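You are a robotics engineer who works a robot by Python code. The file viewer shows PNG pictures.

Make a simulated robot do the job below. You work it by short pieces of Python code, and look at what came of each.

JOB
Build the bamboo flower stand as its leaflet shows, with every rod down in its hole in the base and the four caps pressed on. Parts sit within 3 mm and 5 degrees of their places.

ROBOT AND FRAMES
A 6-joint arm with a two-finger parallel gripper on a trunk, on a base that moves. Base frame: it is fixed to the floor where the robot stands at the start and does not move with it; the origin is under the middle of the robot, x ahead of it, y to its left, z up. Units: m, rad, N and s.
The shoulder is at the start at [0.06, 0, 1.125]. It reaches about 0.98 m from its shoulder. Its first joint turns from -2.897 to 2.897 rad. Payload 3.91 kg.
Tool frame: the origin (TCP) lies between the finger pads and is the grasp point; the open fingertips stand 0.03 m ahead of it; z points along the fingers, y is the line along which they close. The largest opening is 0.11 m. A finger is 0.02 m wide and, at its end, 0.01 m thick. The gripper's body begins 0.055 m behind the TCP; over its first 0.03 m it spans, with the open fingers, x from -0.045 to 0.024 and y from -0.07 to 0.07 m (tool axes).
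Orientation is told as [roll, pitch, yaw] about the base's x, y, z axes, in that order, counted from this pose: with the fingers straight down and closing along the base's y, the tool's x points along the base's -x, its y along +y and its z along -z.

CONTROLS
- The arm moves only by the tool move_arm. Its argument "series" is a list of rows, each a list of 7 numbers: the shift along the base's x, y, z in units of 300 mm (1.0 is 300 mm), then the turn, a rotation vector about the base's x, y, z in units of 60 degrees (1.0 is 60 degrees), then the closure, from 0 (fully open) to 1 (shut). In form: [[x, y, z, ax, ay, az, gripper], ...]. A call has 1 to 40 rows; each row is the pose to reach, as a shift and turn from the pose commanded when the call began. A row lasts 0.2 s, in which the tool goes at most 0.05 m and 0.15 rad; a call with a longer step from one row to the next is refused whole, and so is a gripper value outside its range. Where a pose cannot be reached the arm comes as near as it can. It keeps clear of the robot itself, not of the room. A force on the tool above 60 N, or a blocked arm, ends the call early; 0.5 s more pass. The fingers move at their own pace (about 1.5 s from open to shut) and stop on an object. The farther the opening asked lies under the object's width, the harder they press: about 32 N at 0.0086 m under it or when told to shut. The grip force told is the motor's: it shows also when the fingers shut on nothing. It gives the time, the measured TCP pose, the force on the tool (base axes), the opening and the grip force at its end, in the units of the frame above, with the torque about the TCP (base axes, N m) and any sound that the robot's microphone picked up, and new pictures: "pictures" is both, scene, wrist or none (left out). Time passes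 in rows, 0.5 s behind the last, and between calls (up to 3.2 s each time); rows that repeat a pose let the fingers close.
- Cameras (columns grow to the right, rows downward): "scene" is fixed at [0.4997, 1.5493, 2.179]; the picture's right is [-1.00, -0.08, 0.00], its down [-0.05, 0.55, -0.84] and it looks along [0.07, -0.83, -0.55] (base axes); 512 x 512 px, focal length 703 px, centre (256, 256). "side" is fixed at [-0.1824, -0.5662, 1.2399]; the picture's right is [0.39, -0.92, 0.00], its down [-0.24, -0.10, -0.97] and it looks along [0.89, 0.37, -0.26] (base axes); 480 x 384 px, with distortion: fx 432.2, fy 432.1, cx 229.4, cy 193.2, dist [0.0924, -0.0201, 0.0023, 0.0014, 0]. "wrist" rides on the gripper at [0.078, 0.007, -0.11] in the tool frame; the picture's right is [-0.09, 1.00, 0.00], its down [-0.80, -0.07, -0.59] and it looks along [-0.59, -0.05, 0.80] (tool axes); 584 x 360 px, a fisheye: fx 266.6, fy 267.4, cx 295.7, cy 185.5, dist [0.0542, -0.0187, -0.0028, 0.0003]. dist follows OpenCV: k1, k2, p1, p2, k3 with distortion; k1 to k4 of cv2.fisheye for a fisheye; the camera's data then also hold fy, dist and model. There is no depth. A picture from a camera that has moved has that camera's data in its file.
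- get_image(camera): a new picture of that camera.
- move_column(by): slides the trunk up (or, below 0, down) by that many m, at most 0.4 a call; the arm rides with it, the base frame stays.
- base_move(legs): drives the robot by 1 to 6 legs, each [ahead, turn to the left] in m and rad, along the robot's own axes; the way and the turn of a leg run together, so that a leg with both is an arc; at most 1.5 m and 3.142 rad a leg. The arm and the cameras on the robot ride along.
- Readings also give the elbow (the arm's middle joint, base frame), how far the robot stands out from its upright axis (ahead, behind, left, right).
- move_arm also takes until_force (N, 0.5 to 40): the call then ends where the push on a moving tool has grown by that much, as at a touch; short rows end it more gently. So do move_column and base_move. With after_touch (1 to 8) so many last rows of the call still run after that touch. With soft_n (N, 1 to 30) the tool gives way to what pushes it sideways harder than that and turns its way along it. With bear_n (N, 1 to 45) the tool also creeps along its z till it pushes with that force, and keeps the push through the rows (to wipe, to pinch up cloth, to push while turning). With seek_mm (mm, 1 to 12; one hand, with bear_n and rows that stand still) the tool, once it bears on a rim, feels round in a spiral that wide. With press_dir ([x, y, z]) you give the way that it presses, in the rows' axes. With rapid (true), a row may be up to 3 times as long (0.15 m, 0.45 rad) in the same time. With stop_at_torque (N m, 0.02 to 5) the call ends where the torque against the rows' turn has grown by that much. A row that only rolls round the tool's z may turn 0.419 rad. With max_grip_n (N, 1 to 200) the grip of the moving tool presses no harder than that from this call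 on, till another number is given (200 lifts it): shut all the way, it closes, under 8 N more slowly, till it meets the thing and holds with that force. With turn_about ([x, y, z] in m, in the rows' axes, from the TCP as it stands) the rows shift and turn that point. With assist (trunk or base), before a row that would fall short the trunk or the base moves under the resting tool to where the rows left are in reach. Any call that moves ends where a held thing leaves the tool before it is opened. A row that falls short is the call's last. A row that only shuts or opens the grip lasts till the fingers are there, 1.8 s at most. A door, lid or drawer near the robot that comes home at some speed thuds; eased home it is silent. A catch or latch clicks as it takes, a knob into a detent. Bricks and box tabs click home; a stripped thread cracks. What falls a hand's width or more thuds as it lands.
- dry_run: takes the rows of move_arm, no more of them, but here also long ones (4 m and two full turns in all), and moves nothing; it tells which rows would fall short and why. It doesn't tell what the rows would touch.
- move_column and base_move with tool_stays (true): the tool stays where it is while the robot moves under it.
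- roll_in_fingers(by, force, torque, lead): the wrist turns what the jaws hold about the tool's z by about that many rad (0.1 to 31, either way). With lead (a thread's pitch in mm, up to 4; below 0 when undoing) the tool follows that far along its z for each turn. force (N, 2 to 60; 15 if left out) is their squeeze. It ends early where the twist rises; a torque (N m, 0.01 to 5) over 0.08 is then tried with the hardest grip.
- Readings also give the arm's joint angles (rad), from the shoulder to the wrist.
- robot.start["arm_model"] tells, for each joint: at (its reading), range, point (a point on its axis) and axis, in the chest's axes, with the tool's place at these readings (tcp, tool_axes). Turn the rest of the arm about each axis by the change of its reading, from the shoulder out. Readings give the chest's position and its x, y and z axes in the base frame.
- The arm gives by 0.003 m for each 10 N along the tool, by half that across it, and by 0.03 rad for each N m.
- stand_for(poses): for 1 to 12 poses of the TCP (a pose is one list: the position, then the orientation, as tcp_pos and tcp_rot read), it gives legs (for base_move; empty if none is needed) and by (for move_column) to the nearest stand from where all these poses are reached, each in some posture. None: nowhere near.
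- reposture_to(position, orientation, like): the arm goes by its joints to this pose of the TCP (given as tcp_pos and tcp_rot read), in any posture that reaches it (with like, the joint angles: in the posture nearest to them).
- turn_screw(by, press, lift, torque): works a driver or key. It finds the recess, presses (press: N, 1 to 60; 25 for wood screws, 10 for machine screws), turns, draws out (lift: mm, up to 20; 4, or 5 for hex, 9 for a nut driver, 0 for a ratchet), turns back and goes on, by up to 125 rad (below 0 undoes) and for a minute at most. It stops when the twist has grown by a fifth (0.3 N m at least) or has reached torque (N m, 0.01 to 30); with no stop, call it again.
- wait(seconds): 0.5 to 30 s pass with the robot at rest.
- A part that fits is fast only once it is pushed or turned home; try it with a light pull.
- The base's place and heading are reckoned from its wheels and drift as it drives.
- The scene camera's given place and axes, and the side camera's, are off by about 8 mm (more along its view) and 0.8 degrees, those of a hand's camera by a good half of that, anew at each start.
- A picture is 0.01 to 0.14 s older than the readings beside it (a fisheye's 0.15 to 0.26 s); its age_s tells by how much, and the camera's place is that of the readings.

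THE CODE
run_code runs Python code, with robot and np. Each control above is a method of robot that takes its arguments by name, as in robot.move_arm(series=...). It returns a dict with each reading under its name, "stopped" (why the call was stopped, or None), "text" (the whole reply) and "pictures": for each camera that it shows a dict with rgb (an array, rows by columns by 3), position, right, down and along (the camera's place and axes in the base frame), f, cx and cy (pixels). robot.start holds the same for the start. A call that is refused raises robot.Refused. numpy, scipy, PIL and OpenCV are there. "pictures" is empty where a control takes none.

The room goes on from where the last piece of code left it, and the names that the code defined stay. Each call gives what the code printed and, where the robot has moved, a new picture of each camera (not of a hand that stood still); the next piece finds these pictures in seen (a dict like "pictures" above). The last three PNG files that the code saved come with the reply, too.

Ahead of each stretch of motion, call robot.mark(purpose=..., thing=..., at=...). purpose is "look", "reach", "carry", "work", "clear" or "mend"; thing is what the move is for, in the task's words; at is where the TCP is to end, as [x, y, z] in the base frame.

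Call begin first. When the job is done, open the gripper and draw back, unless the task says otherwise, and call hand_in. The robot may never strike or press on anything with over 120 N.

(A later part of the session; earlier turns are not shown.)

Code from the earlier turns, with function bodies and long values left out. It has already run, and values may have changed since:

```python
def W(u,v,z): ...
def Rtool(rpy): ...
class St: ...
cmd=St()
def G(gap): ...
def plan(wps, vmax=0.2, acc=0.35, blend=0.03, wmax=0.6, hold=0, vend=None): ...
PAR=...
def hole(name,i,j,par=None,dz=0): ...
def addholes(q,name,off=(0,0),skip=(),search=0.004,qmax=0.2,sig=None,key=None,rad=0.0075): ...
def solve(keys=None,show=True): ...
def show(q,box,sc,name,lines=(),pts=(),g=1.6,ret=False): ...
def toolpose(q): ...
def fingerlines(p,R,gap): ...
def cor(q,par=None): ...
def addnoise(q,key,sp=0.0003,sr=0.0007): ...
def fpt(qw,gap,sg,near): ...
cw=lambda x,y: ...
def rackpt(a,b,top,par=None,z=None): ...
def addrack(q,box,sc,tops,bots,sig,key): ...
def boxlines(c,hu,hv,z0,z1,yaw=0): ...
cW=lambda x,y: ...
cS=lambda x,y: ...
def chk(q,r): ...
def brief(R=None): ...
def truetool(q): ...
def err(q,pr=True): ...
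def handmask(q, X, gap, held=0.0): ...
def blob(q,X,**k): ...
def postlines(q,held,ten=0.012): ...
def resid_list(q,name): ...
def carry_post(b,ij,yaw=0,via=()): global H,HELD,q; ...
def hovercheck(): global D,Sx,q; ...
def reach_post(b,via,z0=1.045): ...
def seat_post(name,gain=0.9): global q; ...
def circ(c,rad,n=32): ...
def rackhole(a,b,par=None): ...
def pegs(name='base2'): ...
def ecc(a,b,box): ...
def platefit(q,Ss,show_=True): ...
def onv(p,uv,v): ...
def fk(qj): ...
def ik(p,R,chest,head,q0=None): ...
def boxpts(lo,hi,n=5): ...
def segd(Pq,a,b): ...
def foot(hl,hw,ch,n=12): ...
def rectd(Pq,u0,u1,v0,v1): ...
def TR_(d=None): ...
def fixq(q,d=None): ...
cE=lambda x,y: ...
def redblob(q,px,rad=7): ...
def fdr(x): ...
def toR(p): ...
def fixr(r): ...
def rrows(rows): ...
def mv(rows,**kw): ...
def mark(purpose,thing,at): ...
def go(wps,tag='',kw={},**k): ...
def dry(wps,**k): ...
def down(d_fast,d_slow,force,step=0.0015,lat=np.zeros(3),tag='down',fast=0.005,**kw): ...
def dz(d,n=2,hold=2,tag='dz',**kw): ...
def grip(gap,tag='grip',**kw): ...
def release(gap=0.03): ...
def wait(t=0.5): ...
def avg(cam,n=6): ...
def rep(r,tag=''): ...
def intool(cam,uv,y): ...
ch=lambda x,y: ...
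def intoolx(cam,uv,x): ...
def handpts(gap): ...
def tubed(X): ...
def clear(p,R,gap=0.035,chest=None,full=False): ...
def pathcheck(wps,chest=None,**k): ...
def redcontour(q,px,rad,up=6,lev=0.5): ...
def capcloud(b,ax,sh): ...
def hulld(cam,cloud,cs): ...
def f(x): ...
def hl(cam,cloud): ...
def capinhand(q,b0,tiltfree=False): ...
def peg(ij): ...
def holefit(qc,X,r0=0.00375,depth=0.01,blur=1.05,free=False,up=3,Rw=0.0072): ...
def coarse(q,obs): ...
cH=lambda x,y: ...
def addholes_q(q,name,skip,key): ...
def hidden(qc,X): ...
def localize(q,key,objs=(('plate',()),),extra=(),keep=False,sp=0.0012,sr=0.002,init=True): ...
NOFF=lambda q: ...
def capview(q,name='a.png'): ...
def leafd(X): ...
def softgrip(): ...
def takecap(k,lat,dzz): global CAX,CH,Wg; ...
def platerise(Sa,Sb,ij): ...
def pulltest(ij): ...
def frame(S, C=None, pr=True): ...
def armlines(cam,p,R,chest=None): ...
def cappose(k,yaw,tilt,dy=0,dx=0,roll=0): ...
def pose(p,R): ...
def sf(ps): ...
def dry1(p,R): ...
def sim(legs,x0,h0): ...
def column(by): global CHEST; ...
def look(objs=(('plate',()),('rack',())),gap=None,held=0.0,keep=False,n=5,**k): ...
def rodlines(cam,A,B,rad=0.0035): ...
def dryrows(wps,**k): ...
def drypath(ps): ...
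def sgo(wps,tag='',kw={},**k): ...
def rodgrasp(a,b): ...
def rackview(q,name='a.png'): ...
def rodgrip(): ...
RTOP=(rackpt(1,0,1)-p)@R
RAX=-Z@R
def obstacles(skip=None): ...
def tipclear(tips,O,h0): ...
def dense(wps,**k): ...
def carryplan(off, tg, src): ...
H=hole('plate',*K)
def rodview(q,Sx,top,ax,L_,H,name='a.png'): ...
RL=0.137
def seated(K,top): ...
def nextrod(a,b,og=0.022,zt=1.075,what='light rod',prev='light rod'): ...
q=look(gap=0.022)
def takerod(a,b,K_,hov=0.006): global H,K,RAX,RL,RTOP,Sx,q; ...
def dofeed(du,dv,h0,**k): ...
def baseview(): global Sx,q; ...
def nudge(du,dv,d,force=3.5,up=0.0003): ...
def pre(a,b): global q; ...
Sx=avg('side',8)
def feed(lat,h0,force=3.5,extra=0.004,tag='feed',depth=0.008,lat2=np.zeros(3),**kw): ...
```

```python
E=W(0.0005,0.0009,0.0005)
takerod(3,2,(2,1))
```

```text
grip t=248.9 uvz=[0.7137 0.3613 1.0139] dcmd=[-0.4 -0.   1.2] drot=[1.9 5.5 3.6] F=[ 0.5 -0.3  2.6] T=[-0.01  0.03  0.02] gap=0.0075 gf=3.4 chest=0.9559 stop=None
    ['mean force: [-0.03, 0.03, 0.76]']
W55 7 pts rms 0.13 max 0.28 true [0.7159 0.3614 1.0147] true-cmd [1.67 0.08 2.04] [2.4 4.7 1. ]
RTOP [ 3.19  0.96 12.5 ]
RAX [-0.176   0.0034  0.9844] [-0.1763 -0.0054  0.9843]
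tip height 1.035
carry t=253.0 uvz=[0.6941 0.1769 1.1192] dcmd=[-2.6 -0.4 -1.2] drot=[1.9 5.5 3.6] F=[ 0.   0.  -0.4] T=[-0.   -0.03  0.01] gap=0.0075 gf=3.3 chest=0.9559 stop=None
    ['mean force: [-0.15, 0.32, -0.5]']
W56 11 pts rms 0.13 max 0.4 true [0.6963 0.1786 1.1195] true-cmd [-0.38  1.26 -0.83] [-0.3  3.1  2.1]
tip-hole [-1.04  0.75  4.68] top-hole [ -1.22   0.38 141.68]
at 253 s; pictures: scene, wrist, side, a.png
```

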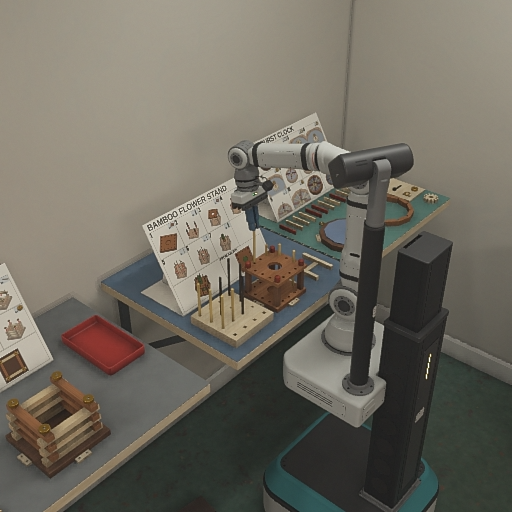

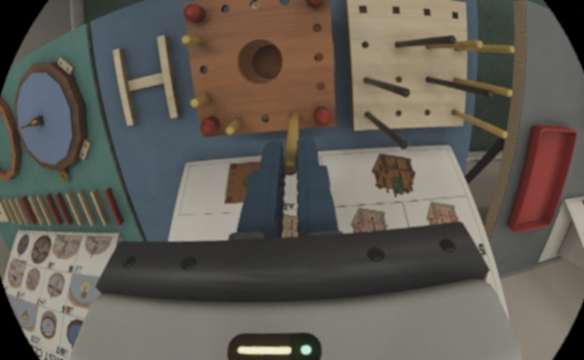

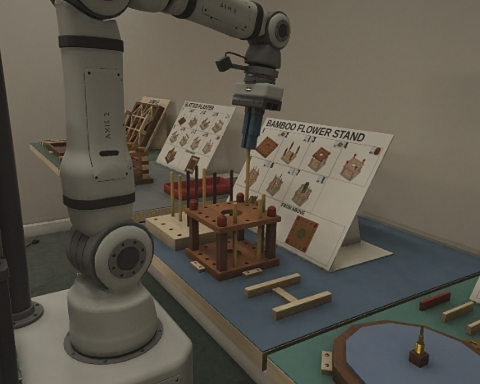

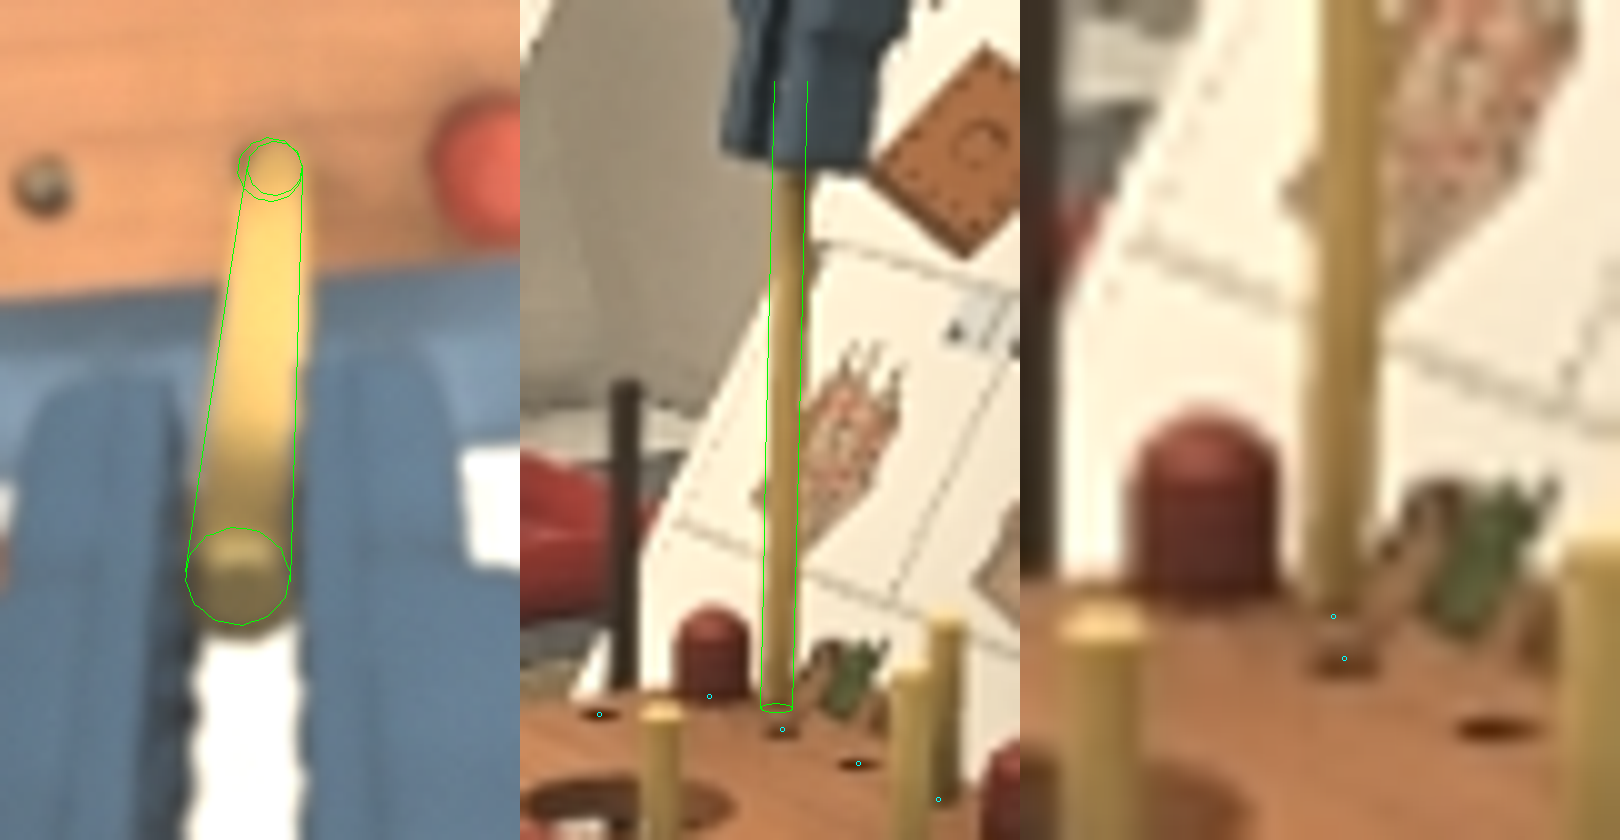

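```python
r=dofeed(0.95,-0.7,0.005,lat2=W(-0.0001,0.0001,0),force=2.5)
baseview()
rodview(q,Sx,RTOP,RAX,RL,H,name='b.png')
```

```text
feed t=259.9 uvz=[0.6968 0.1759 1.0141] dcmd=[-0.7 -0.8  0. ] drot=[0.9 4.5 0.8] F=[ 0.6 -0.   0.1] T=[ 0.    0.01 -0.02] gap=0.0075 gf=3.3 chest=0.9558 stop=stopped in row 32: the force on the tool changed by as much as was asked; the commanded pose now lies on the row's line, as far along as the tool got
tip z ~ 0.8648
W57 7 pts rms 0.37 max 0.91 true [0.6973 0.1776 1.0157] true-cmd [-0.21  0.82  1.58] [-0.3  0.   0.3]
tip-basehole [ 0.36 -0.18 -9.  ] at plate [ 0.   -0.55  0.  ] top [-0.16 -0.65 37.8 ]
plate 14 shift [ 0.31 -0.46 -2.17] rms 0.11
base2 2 shift [ 1.89 -0.49  6.43] rms 0.27
tip-hole [  0.43  -0.28 -99.2 ] top-hole [-0.16 -0.65 37.8 ]
at 260 s; pictures: scene, wrist, side, c.png, a.png, b.png
```

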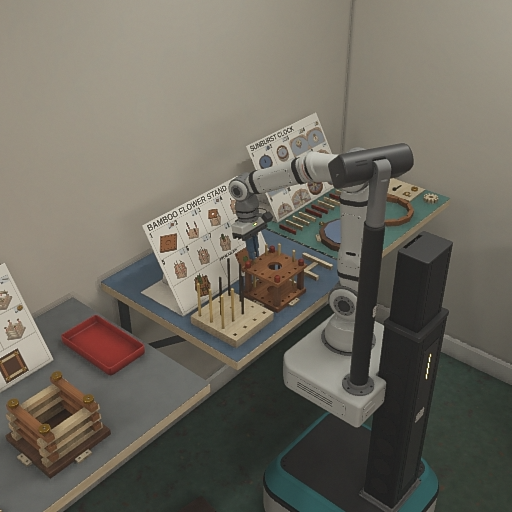

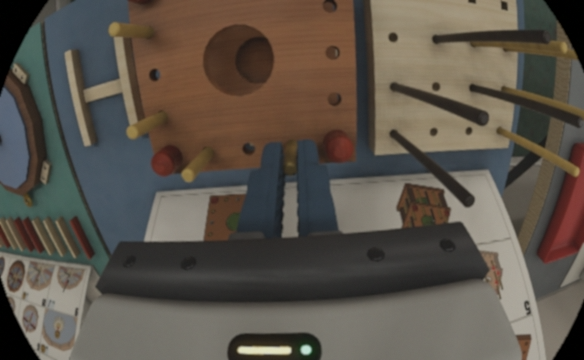

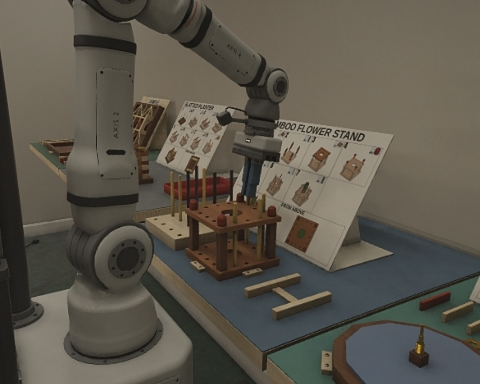

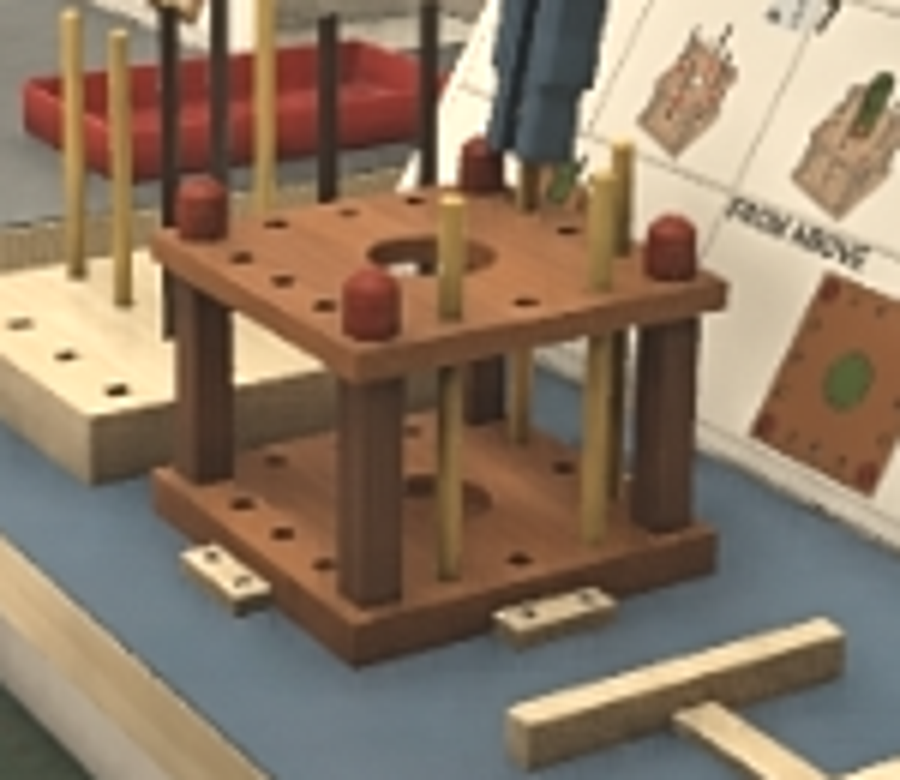

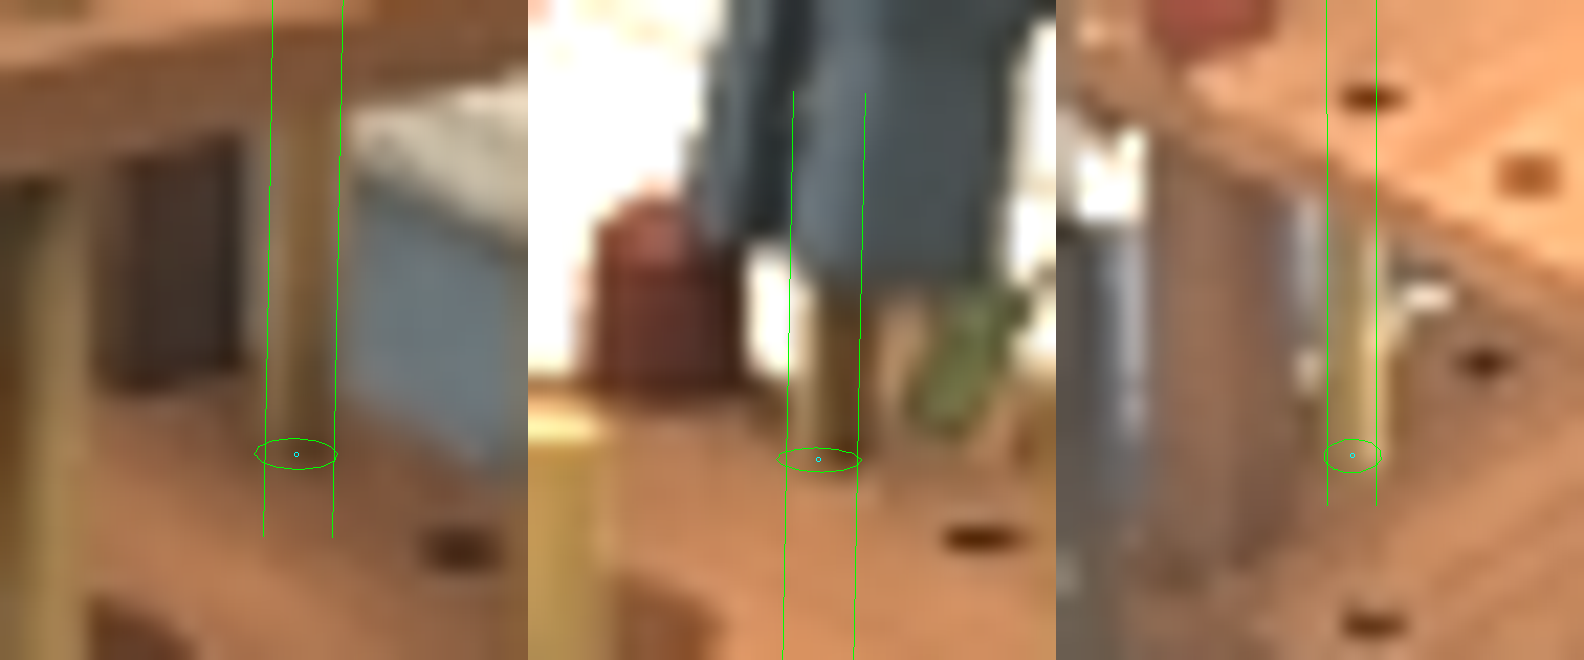

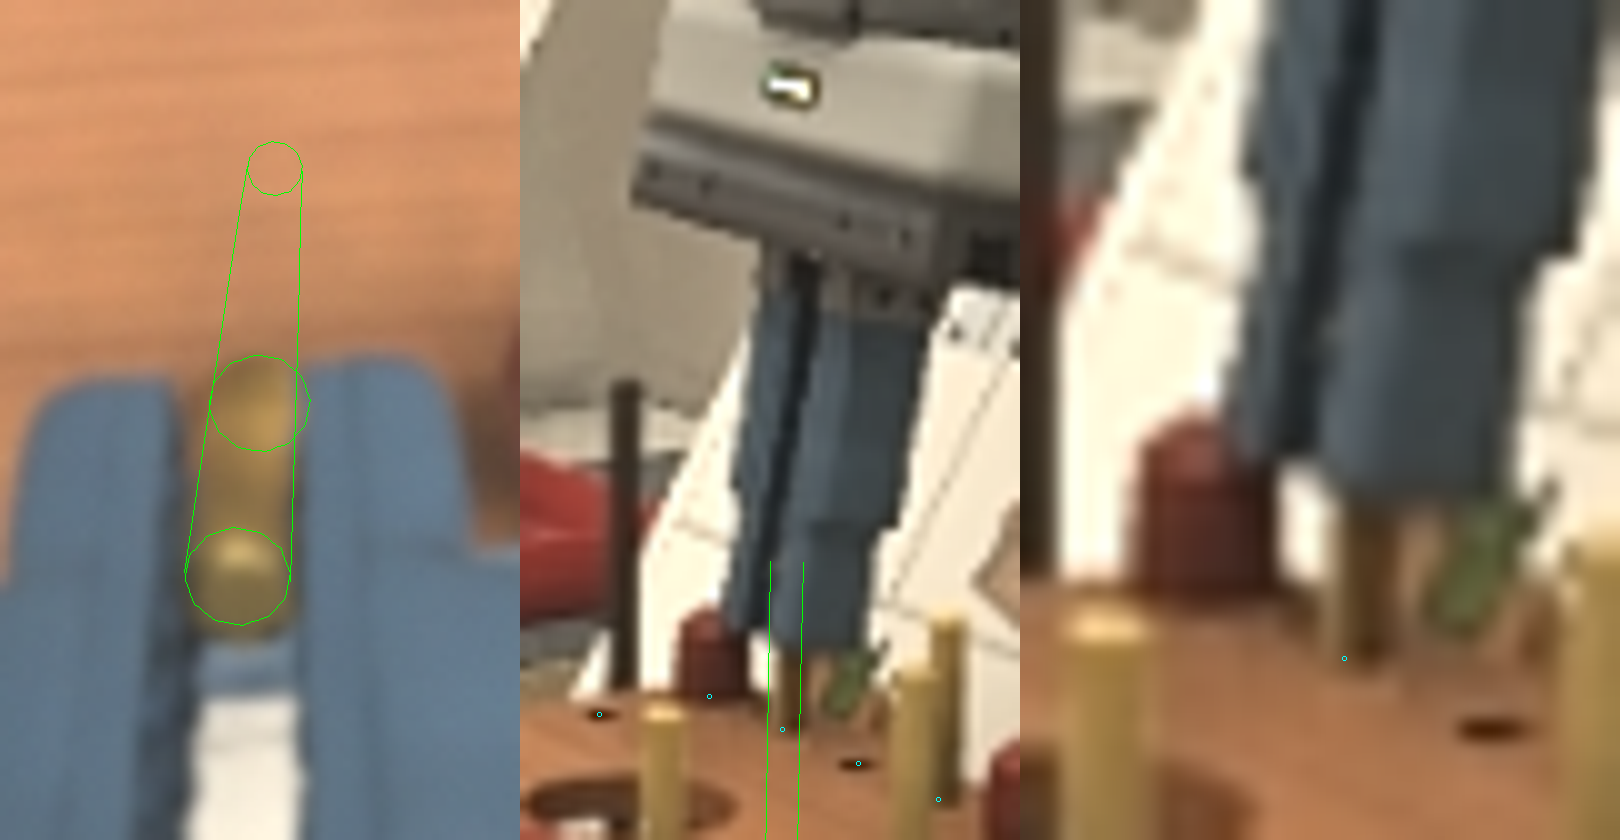

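```python
seated((2,1),1.005)
E=W(-0.0002,0.0008,0.0008)
nextrod(1,2,og=0.013);t=pre(1,2)
```

```text
release t=260.5 uvz=[0.6964 0.1765 1.0163] dcmd=[-1.2 -0.2  2.2] drot=[0.9 4.5 0.8] F=[-0.7 -0.6 -0.2] T=[-0.01 -0.03 -0.01] gap=0.0125 gf=0.2 chest=0.9559 stop=None
    ['mean force: [-0.1, -0.1, -0.22]']
reach t=263.8 uvz=[0.6198 0.3606 1.0133] dcmd=[-2.3 -0.2  1.4] drot=[-6.9  4.5  5.2] F=[ 0.6  0.3 -0.3] T=[ 0.01 -0.01 -0.04] gap=0.0215 gf=0.0 chest=0.9559 stop=None
    ['mean force: [-0.39, -0.18, -0.23]']
W58 11 pts rms 0.2 max 0.52 true [0.6219 0.3617 1.0146] true-cmd [-0.22  0.88  2.67] [-6.3  2.2  2.9]
top in tool [ 1.39 -0.03 11.99]
at 264 s; pictures: scene, wrist, side, a.png
```

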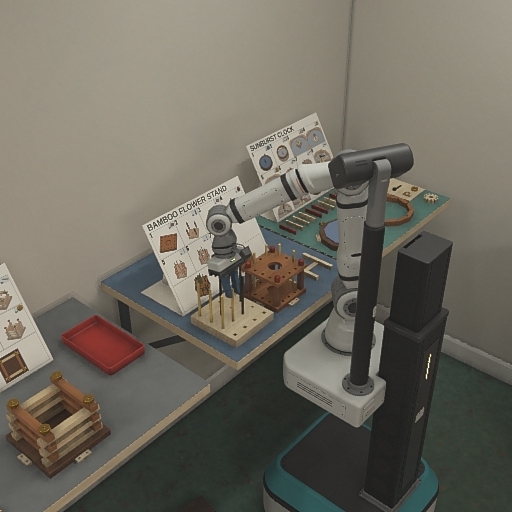

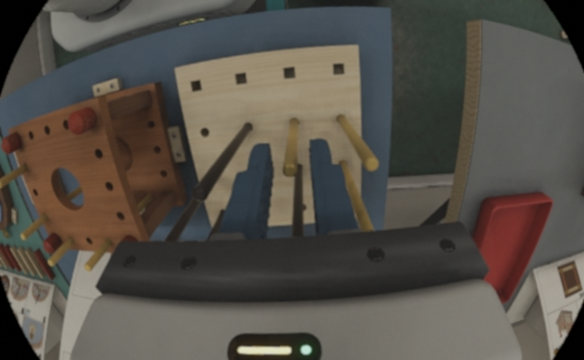

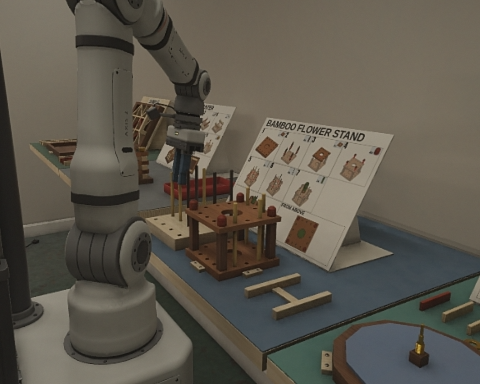

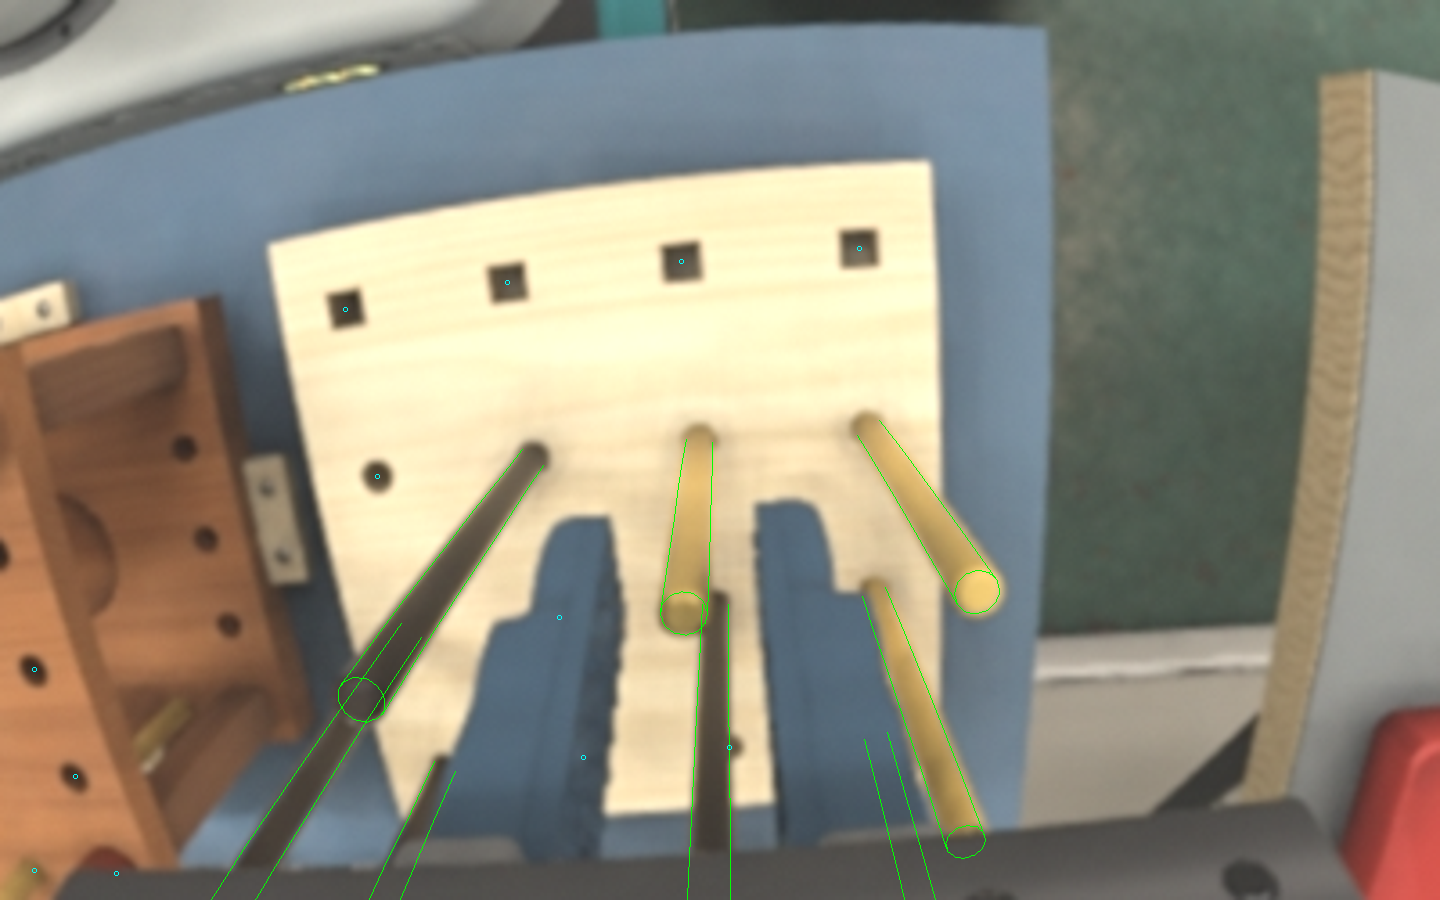

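```python
def rodgrip():
    r=mv([[0,0,0,0,0,0,G(0.012)],[0,0,0,0,0,0,G(0.0035)],[0,0,0,0,0,0,G(0.0035)]],max_grip_n=9);cmd.gap=0.0035;rep(r,'grip');return r
E=W(0.0002,0.001,0.0003)
takerod(1,2,(-2,-1))
```

```text
grip t=265.6 uvz=[0.6208 0.3605 1.014 ] dcmd=[-1.3 -0.3  2.1] drot=[-3.   0.5  5.5] F=[0.7 0.4 0.5] T=[-0.02  0.03  0.  ] gap=0.0069 gf=17.3 chest=0.9559 stop=None
    ['mean force: [-0.07, 0.1, 0.02]']
W59 11 pts rms 0.17 max 0.44 true [0.6216 0.3613 1.0143] true-cmd [-0.47  0.52  2.42] [-2.5 -0.7  2.5]
RTOP [ 1.22  0.29 11.69]
RAX [-0.1714  0.0009  0.9852] [-0.1709 -0.0005  0.9853]
tip height 1.035
carry t=269.9 uvz=[0.5756 0.1207 1.123 ] dcmd=[-3.6  0.7  2.9] drot=[-3.   0.5  5.5] F=[-0.5 -0.4 -0.5] T=[-0.01  0.01  0.  ] gap=0.0069 gf=16.9 chest=0.9559 stop=None
    ['mean force: [-0.01, -0.03, 0.01]']
W60 13 pts rms 0.14 max 0.37 true [0.5766 0.122  1.1224] true-cmd [-2.56  2.01  2.24] [-3.6 -4.1  2.2]
tip-hole [-1.85  0.91  7.92] top-hole [ -2.38   0.99 144.92]
at 270 s; pictures: scene, wrist, side, a.png
```

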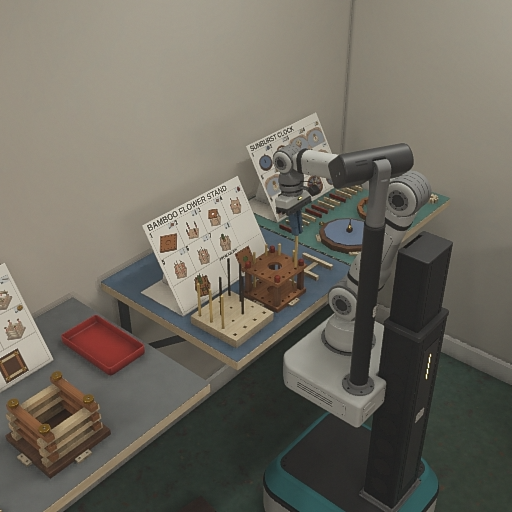

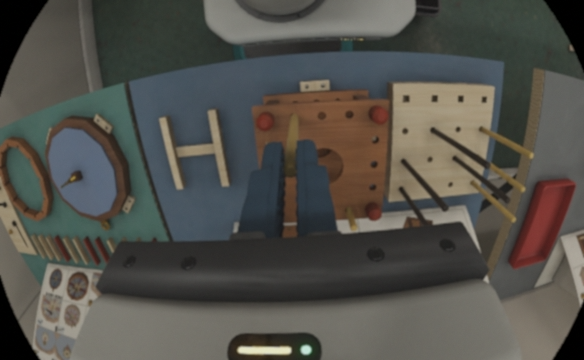

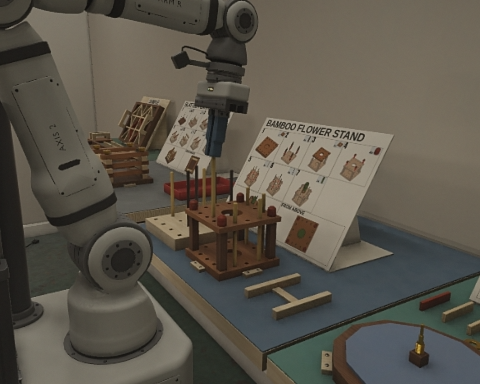

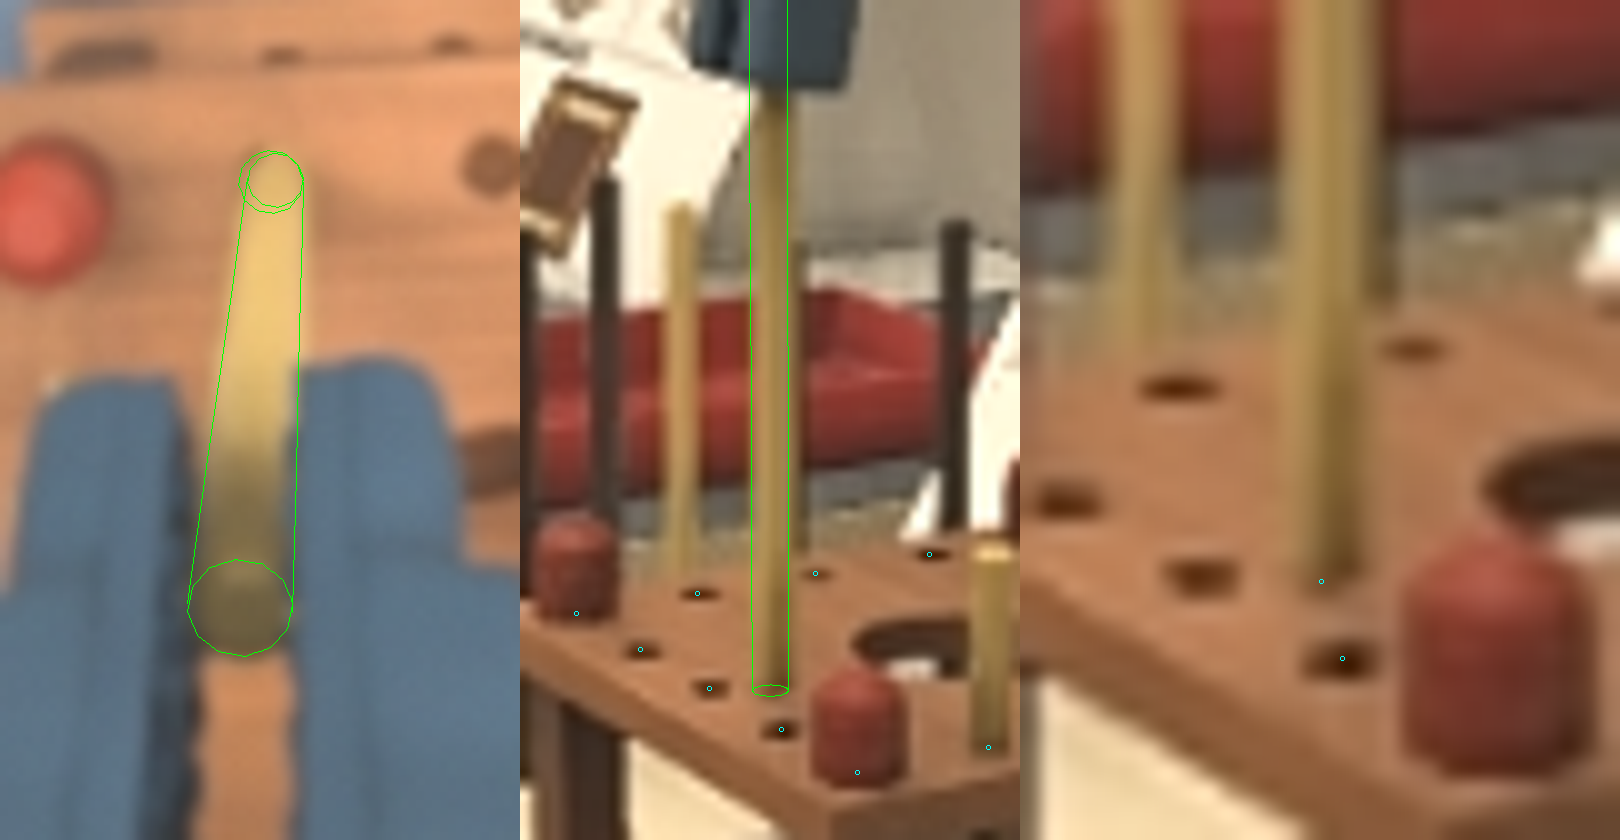

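```python
r=dofeed(0.8,-0.35,0.0079,lat2=W(-0.0008,0.0004,0))
baseview()
```

```text
feed t=276.5 uvz=[0.5785 0.1205 1.0221] dcmd=[-0.7  0.4  0. ] drot=[-3.   0.5  5.5] F=[ 0.5  0.1 -0.3] T=[ 0.    0.   -0.04] gap=0.0069 gf=16.7 chest=0.9559 stop=stopped in row 30: the force on the tool changed by as much as was asked; the commanded pose now lies on the row's line, as far along as the tool got
tip z ~ 0.876
W61 11 pts rms 0.09 max 0.21 true [0.5789 0.1208 1.0223] true-cmd [-0.18  0.7   0.19] [-3.5 -3.6  1.4]
tip-basehole [ 0.34 -0.12 -1.95] at plate [ 0.15 -0.28  0.  ] top [-0.   -0.26 44.85]
plate 11 shift [ 0.24 -0.2   0.31] rms 0.11
base2 4 shift [ 0.07 -0.12 -1.58] rms 0.04
at 276 s; pictures: scene, wrist, side, c.png, a.png
```

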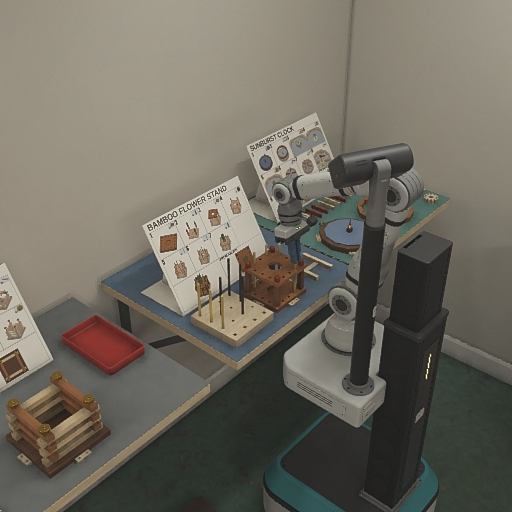

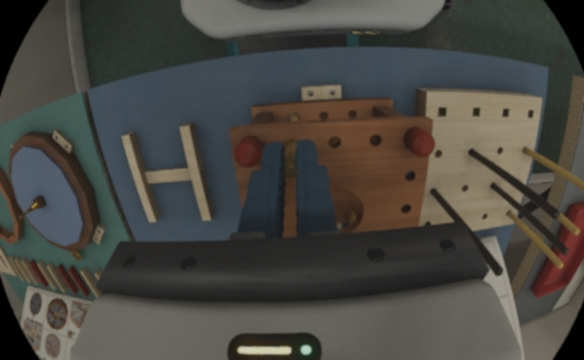

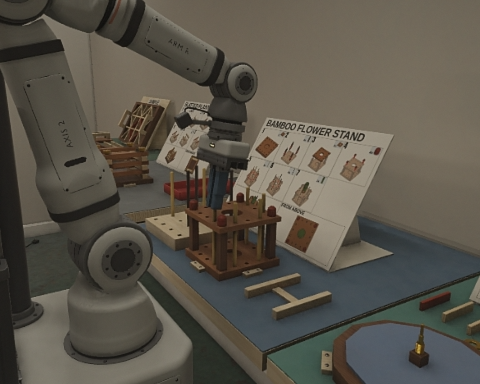

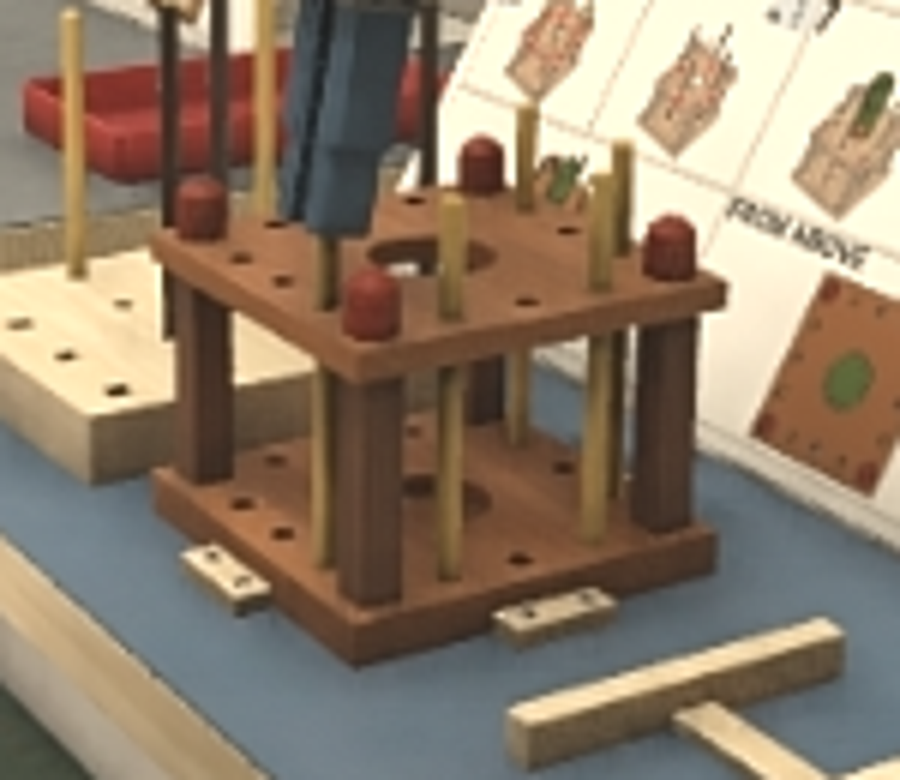

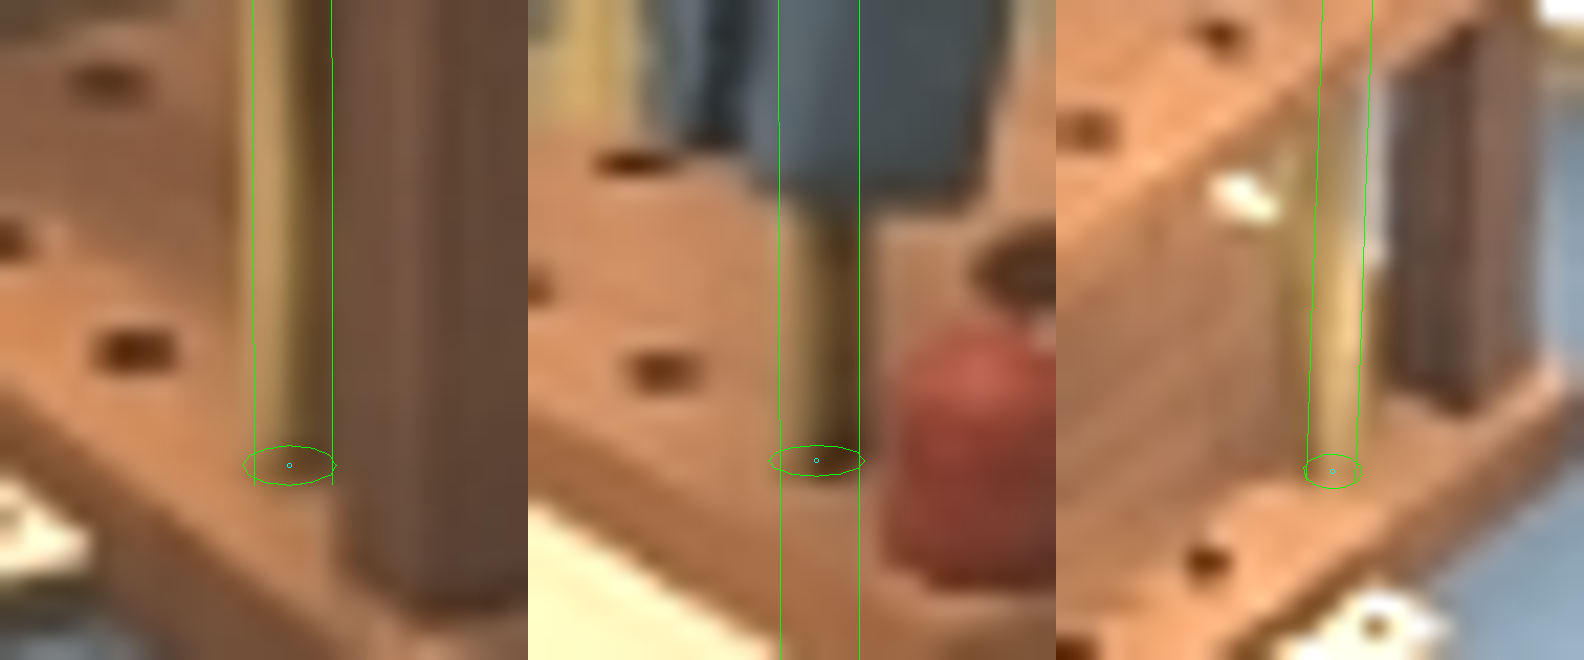

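```python
mark('work','light rod',cmd.p+[0,0,-0.0062])
r=down(0,0.010,4.0,step=0.0016)
baseview()
```

```text
down t=278.4 uvz=[0.5766 0.1192 1.0158] dcmd=[-2.6 -0.9  0. ] drot=[-1.   0.5  5.1] F=[-0.5 -0.1  1. ] T=[ 0.02  0.   -0.02] gap=0.0069 gf=17.2 chest=0.9559 stop=stopped in row 7: the force on the tool changed by as much as was asked; the commanded pose now lies on the row's line, as far along as the tool got
W62 9 pts rms 0.11 max 0.26 true [0.5784 0.1204 1.0164] true-cmd [-0.77  0.33  0.56] [-3.6 -3.3  1.2]
tip-basehole [-0.31 -0.5  -7.88] at plate [-0.48 -0.65  0.  ] top [-0.6  -0.63 38.92]
plate 11 shift [ 0.31 -0.46  1.36] rms 0.09
base2 4 shift [ 0.04 -0.17 -1.04] rms 0.03
at 278 s; pictures: scene, wrist, side, a.png
```

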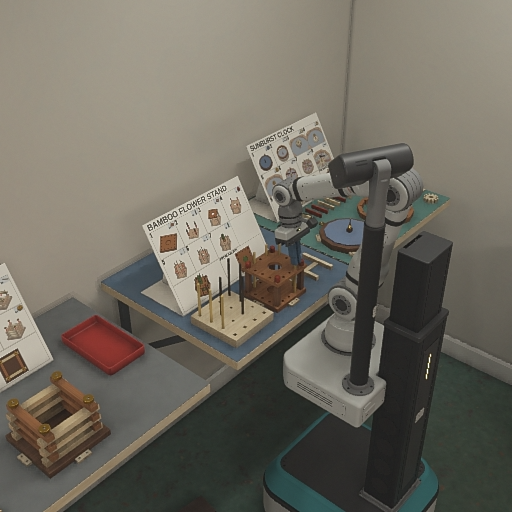

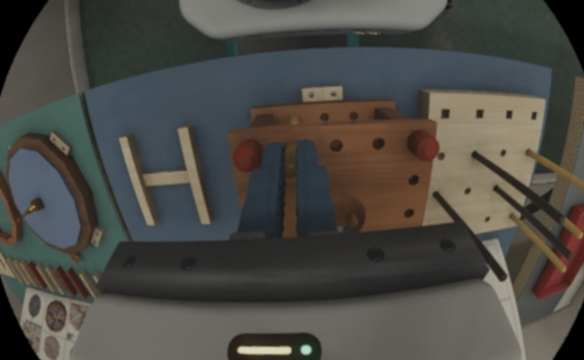

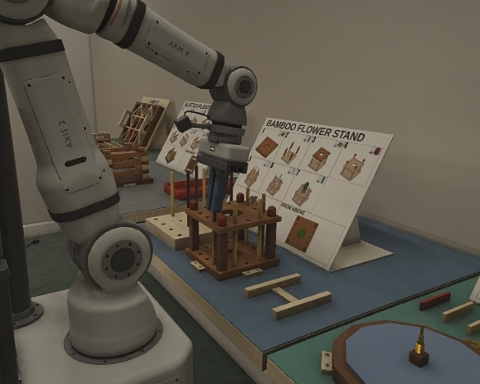

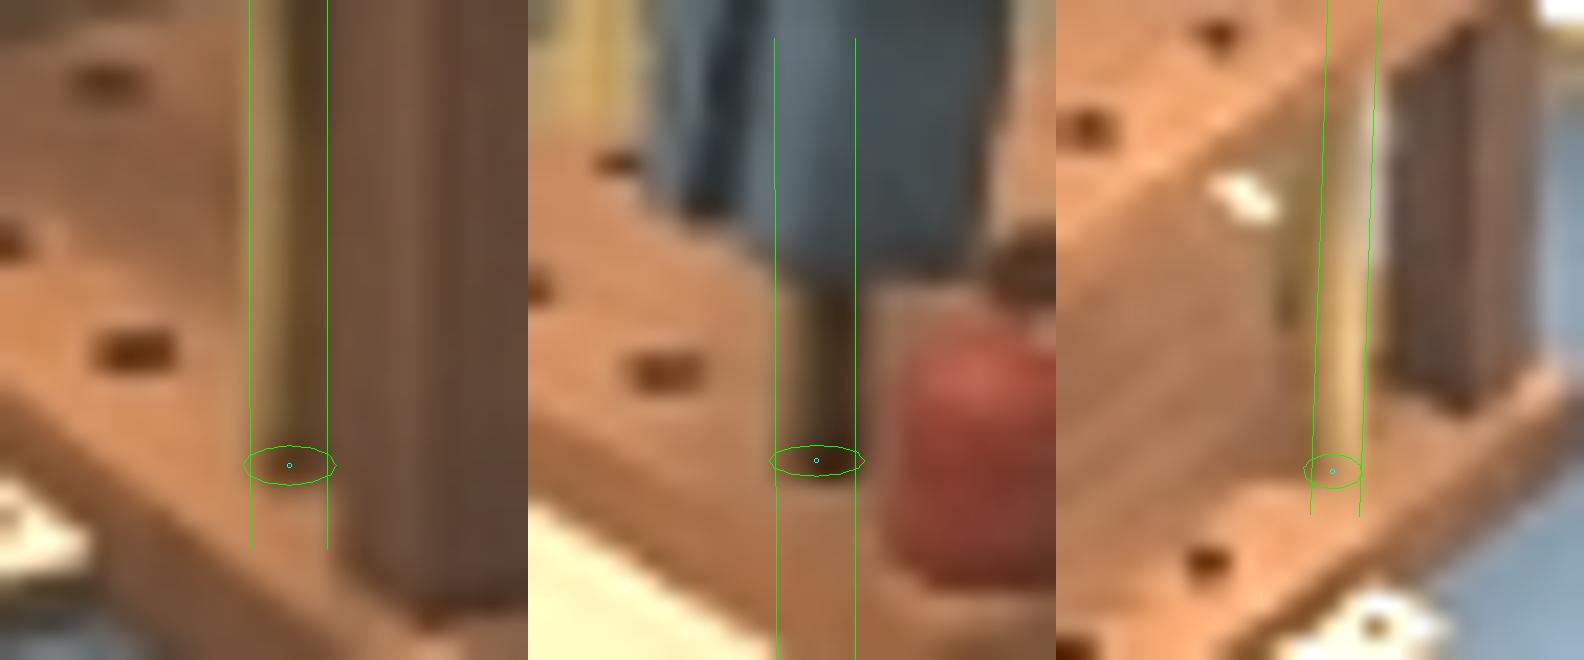

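```python
seated((-2,-1),1.005)
E=W(-0.0002,0.0008,0.0012)
nextrod(1,3,og=0.013);t=pre(1,3)
```

```text
release t=278.9 uvz=[0.5764 0.1182 1.0157] dcmd=[-2.7 -1.9 -0.1] drot=[-3.   0.5  5.5] F=[-0.3 -0.1  0. ] T=[-0.   -0.01  0.02] gap=0.0126 gf=0.1 chest=0.9559 stop=None
    ['mean force: [-0.12, 0.17, 0.36]']
reach t=282.9 uvz=[0.6221 0.4048 1.0111] dcmd=[ 0.4  0.2 -0.4] drot=[-3.   2.5  5.5] F=[ 0.1  0.2 -0.2] T=[0.02 0.02 0.03] gap=0.0219 gf=0.0 chest=0.9559 stop=None
    ['mean force: [0.46, 0.01, -0.12]']
W63 10 pts rms 0.12 max 0.31 true [0.6234 0.4056 1.0114] true-cmd [ 1.65  1.07 -0.13] [-1.3  0.4  3.1]
top in tool [ 3.81 -0.27  9.16]
at 283 s; pictures: scene, wrist, side, a.png
```

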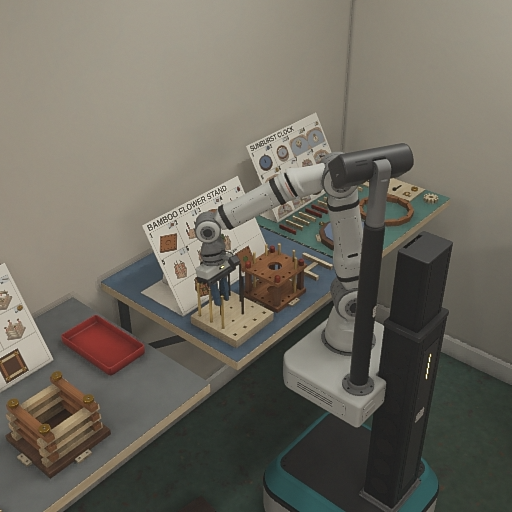

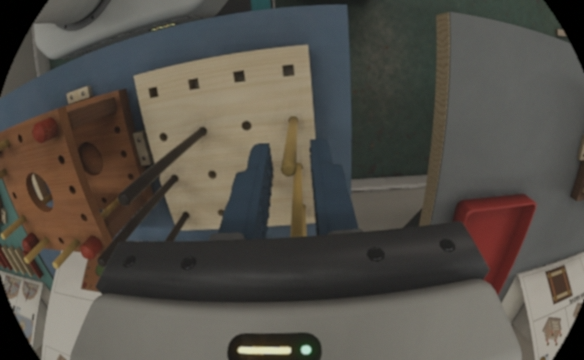

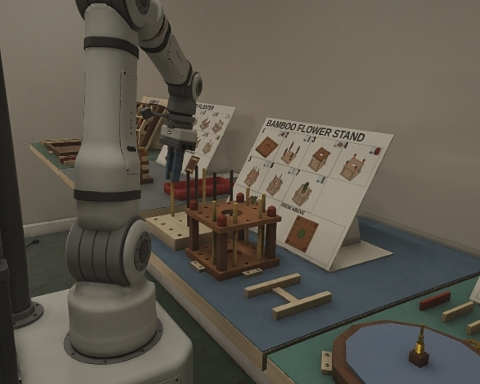

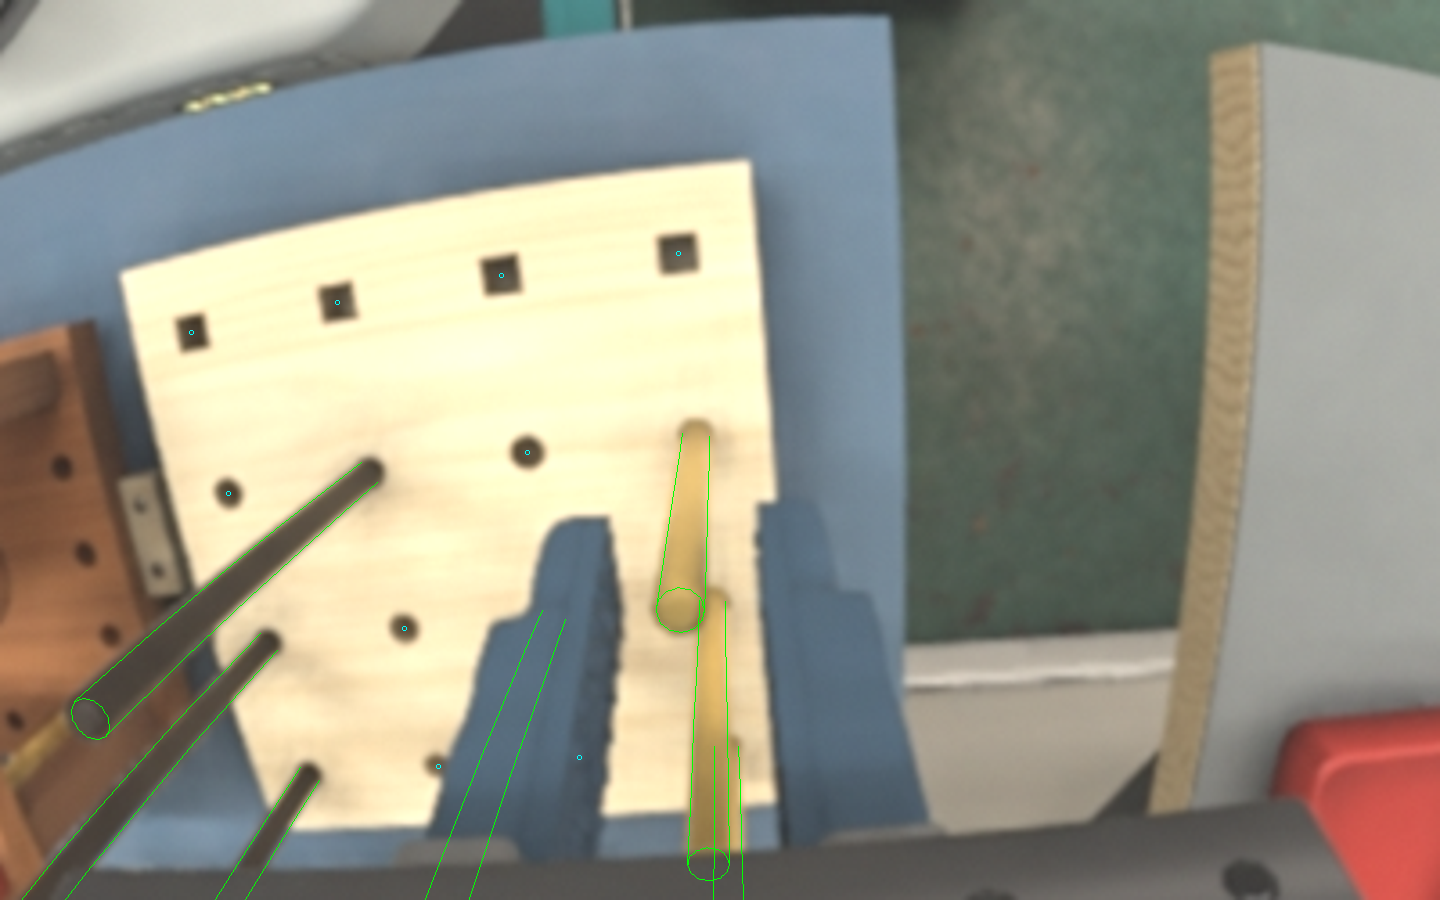

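```python
E=W(-0.0003,0.0008,0.0003)
takerod(1,3,(-2,1))
```

```text
grip t=284.5 uvz=[0.6223 0.4049 1.0112] dcmd=[ 0.6  0.3 -0.3] drot=[-3.   2.5  5.5] F=[ 0.8 -0.   2.1] T=[-0.01  0.   -0.01] gap=0.0066 gf=11.7 chest=0.9559 stop=None
    ['mean force: [0.18, -0.23, 0.45]']
W64 10 pts rms 0.12 max 0.32 true [0.6236 0.4059 1.0114] true-cmd [ 1.87  1.28 -0.06] [-1.5 -0.   3.2]
RTOP [ 4.01 -0.48  9.27]
RAX [-0.1709 -0.005   0.9853] [-0.1717 -0.0015  0.9852]
tip height 1.005
carry t=288.4 uvz=[0.5806 0.1781 1.1166] dcmd=[-1.8 -0.1 -0.7] drot=[-1.   2.5  1.1] F=[ 0.3  0.6 -0.7] T=[-0.03  0.01  0.  ] gap=0.0066 gf=12.1 chest=0.9559 stop=None
    ['mean force: [-0.21, 0.49, 0.01]']
W65 13 pts rms 0.12 max 0.29 true [0.582  0.1797 1.116 ] true-cmd [-0.44  1.42 -1.24] [-1.5 -1.5  1.8]
tip-hole [0.37 0.83 4.44] top-hole [  0.28   0.62 141.44]
at 288 s; pictures: scene, wrist, side, a.png
```

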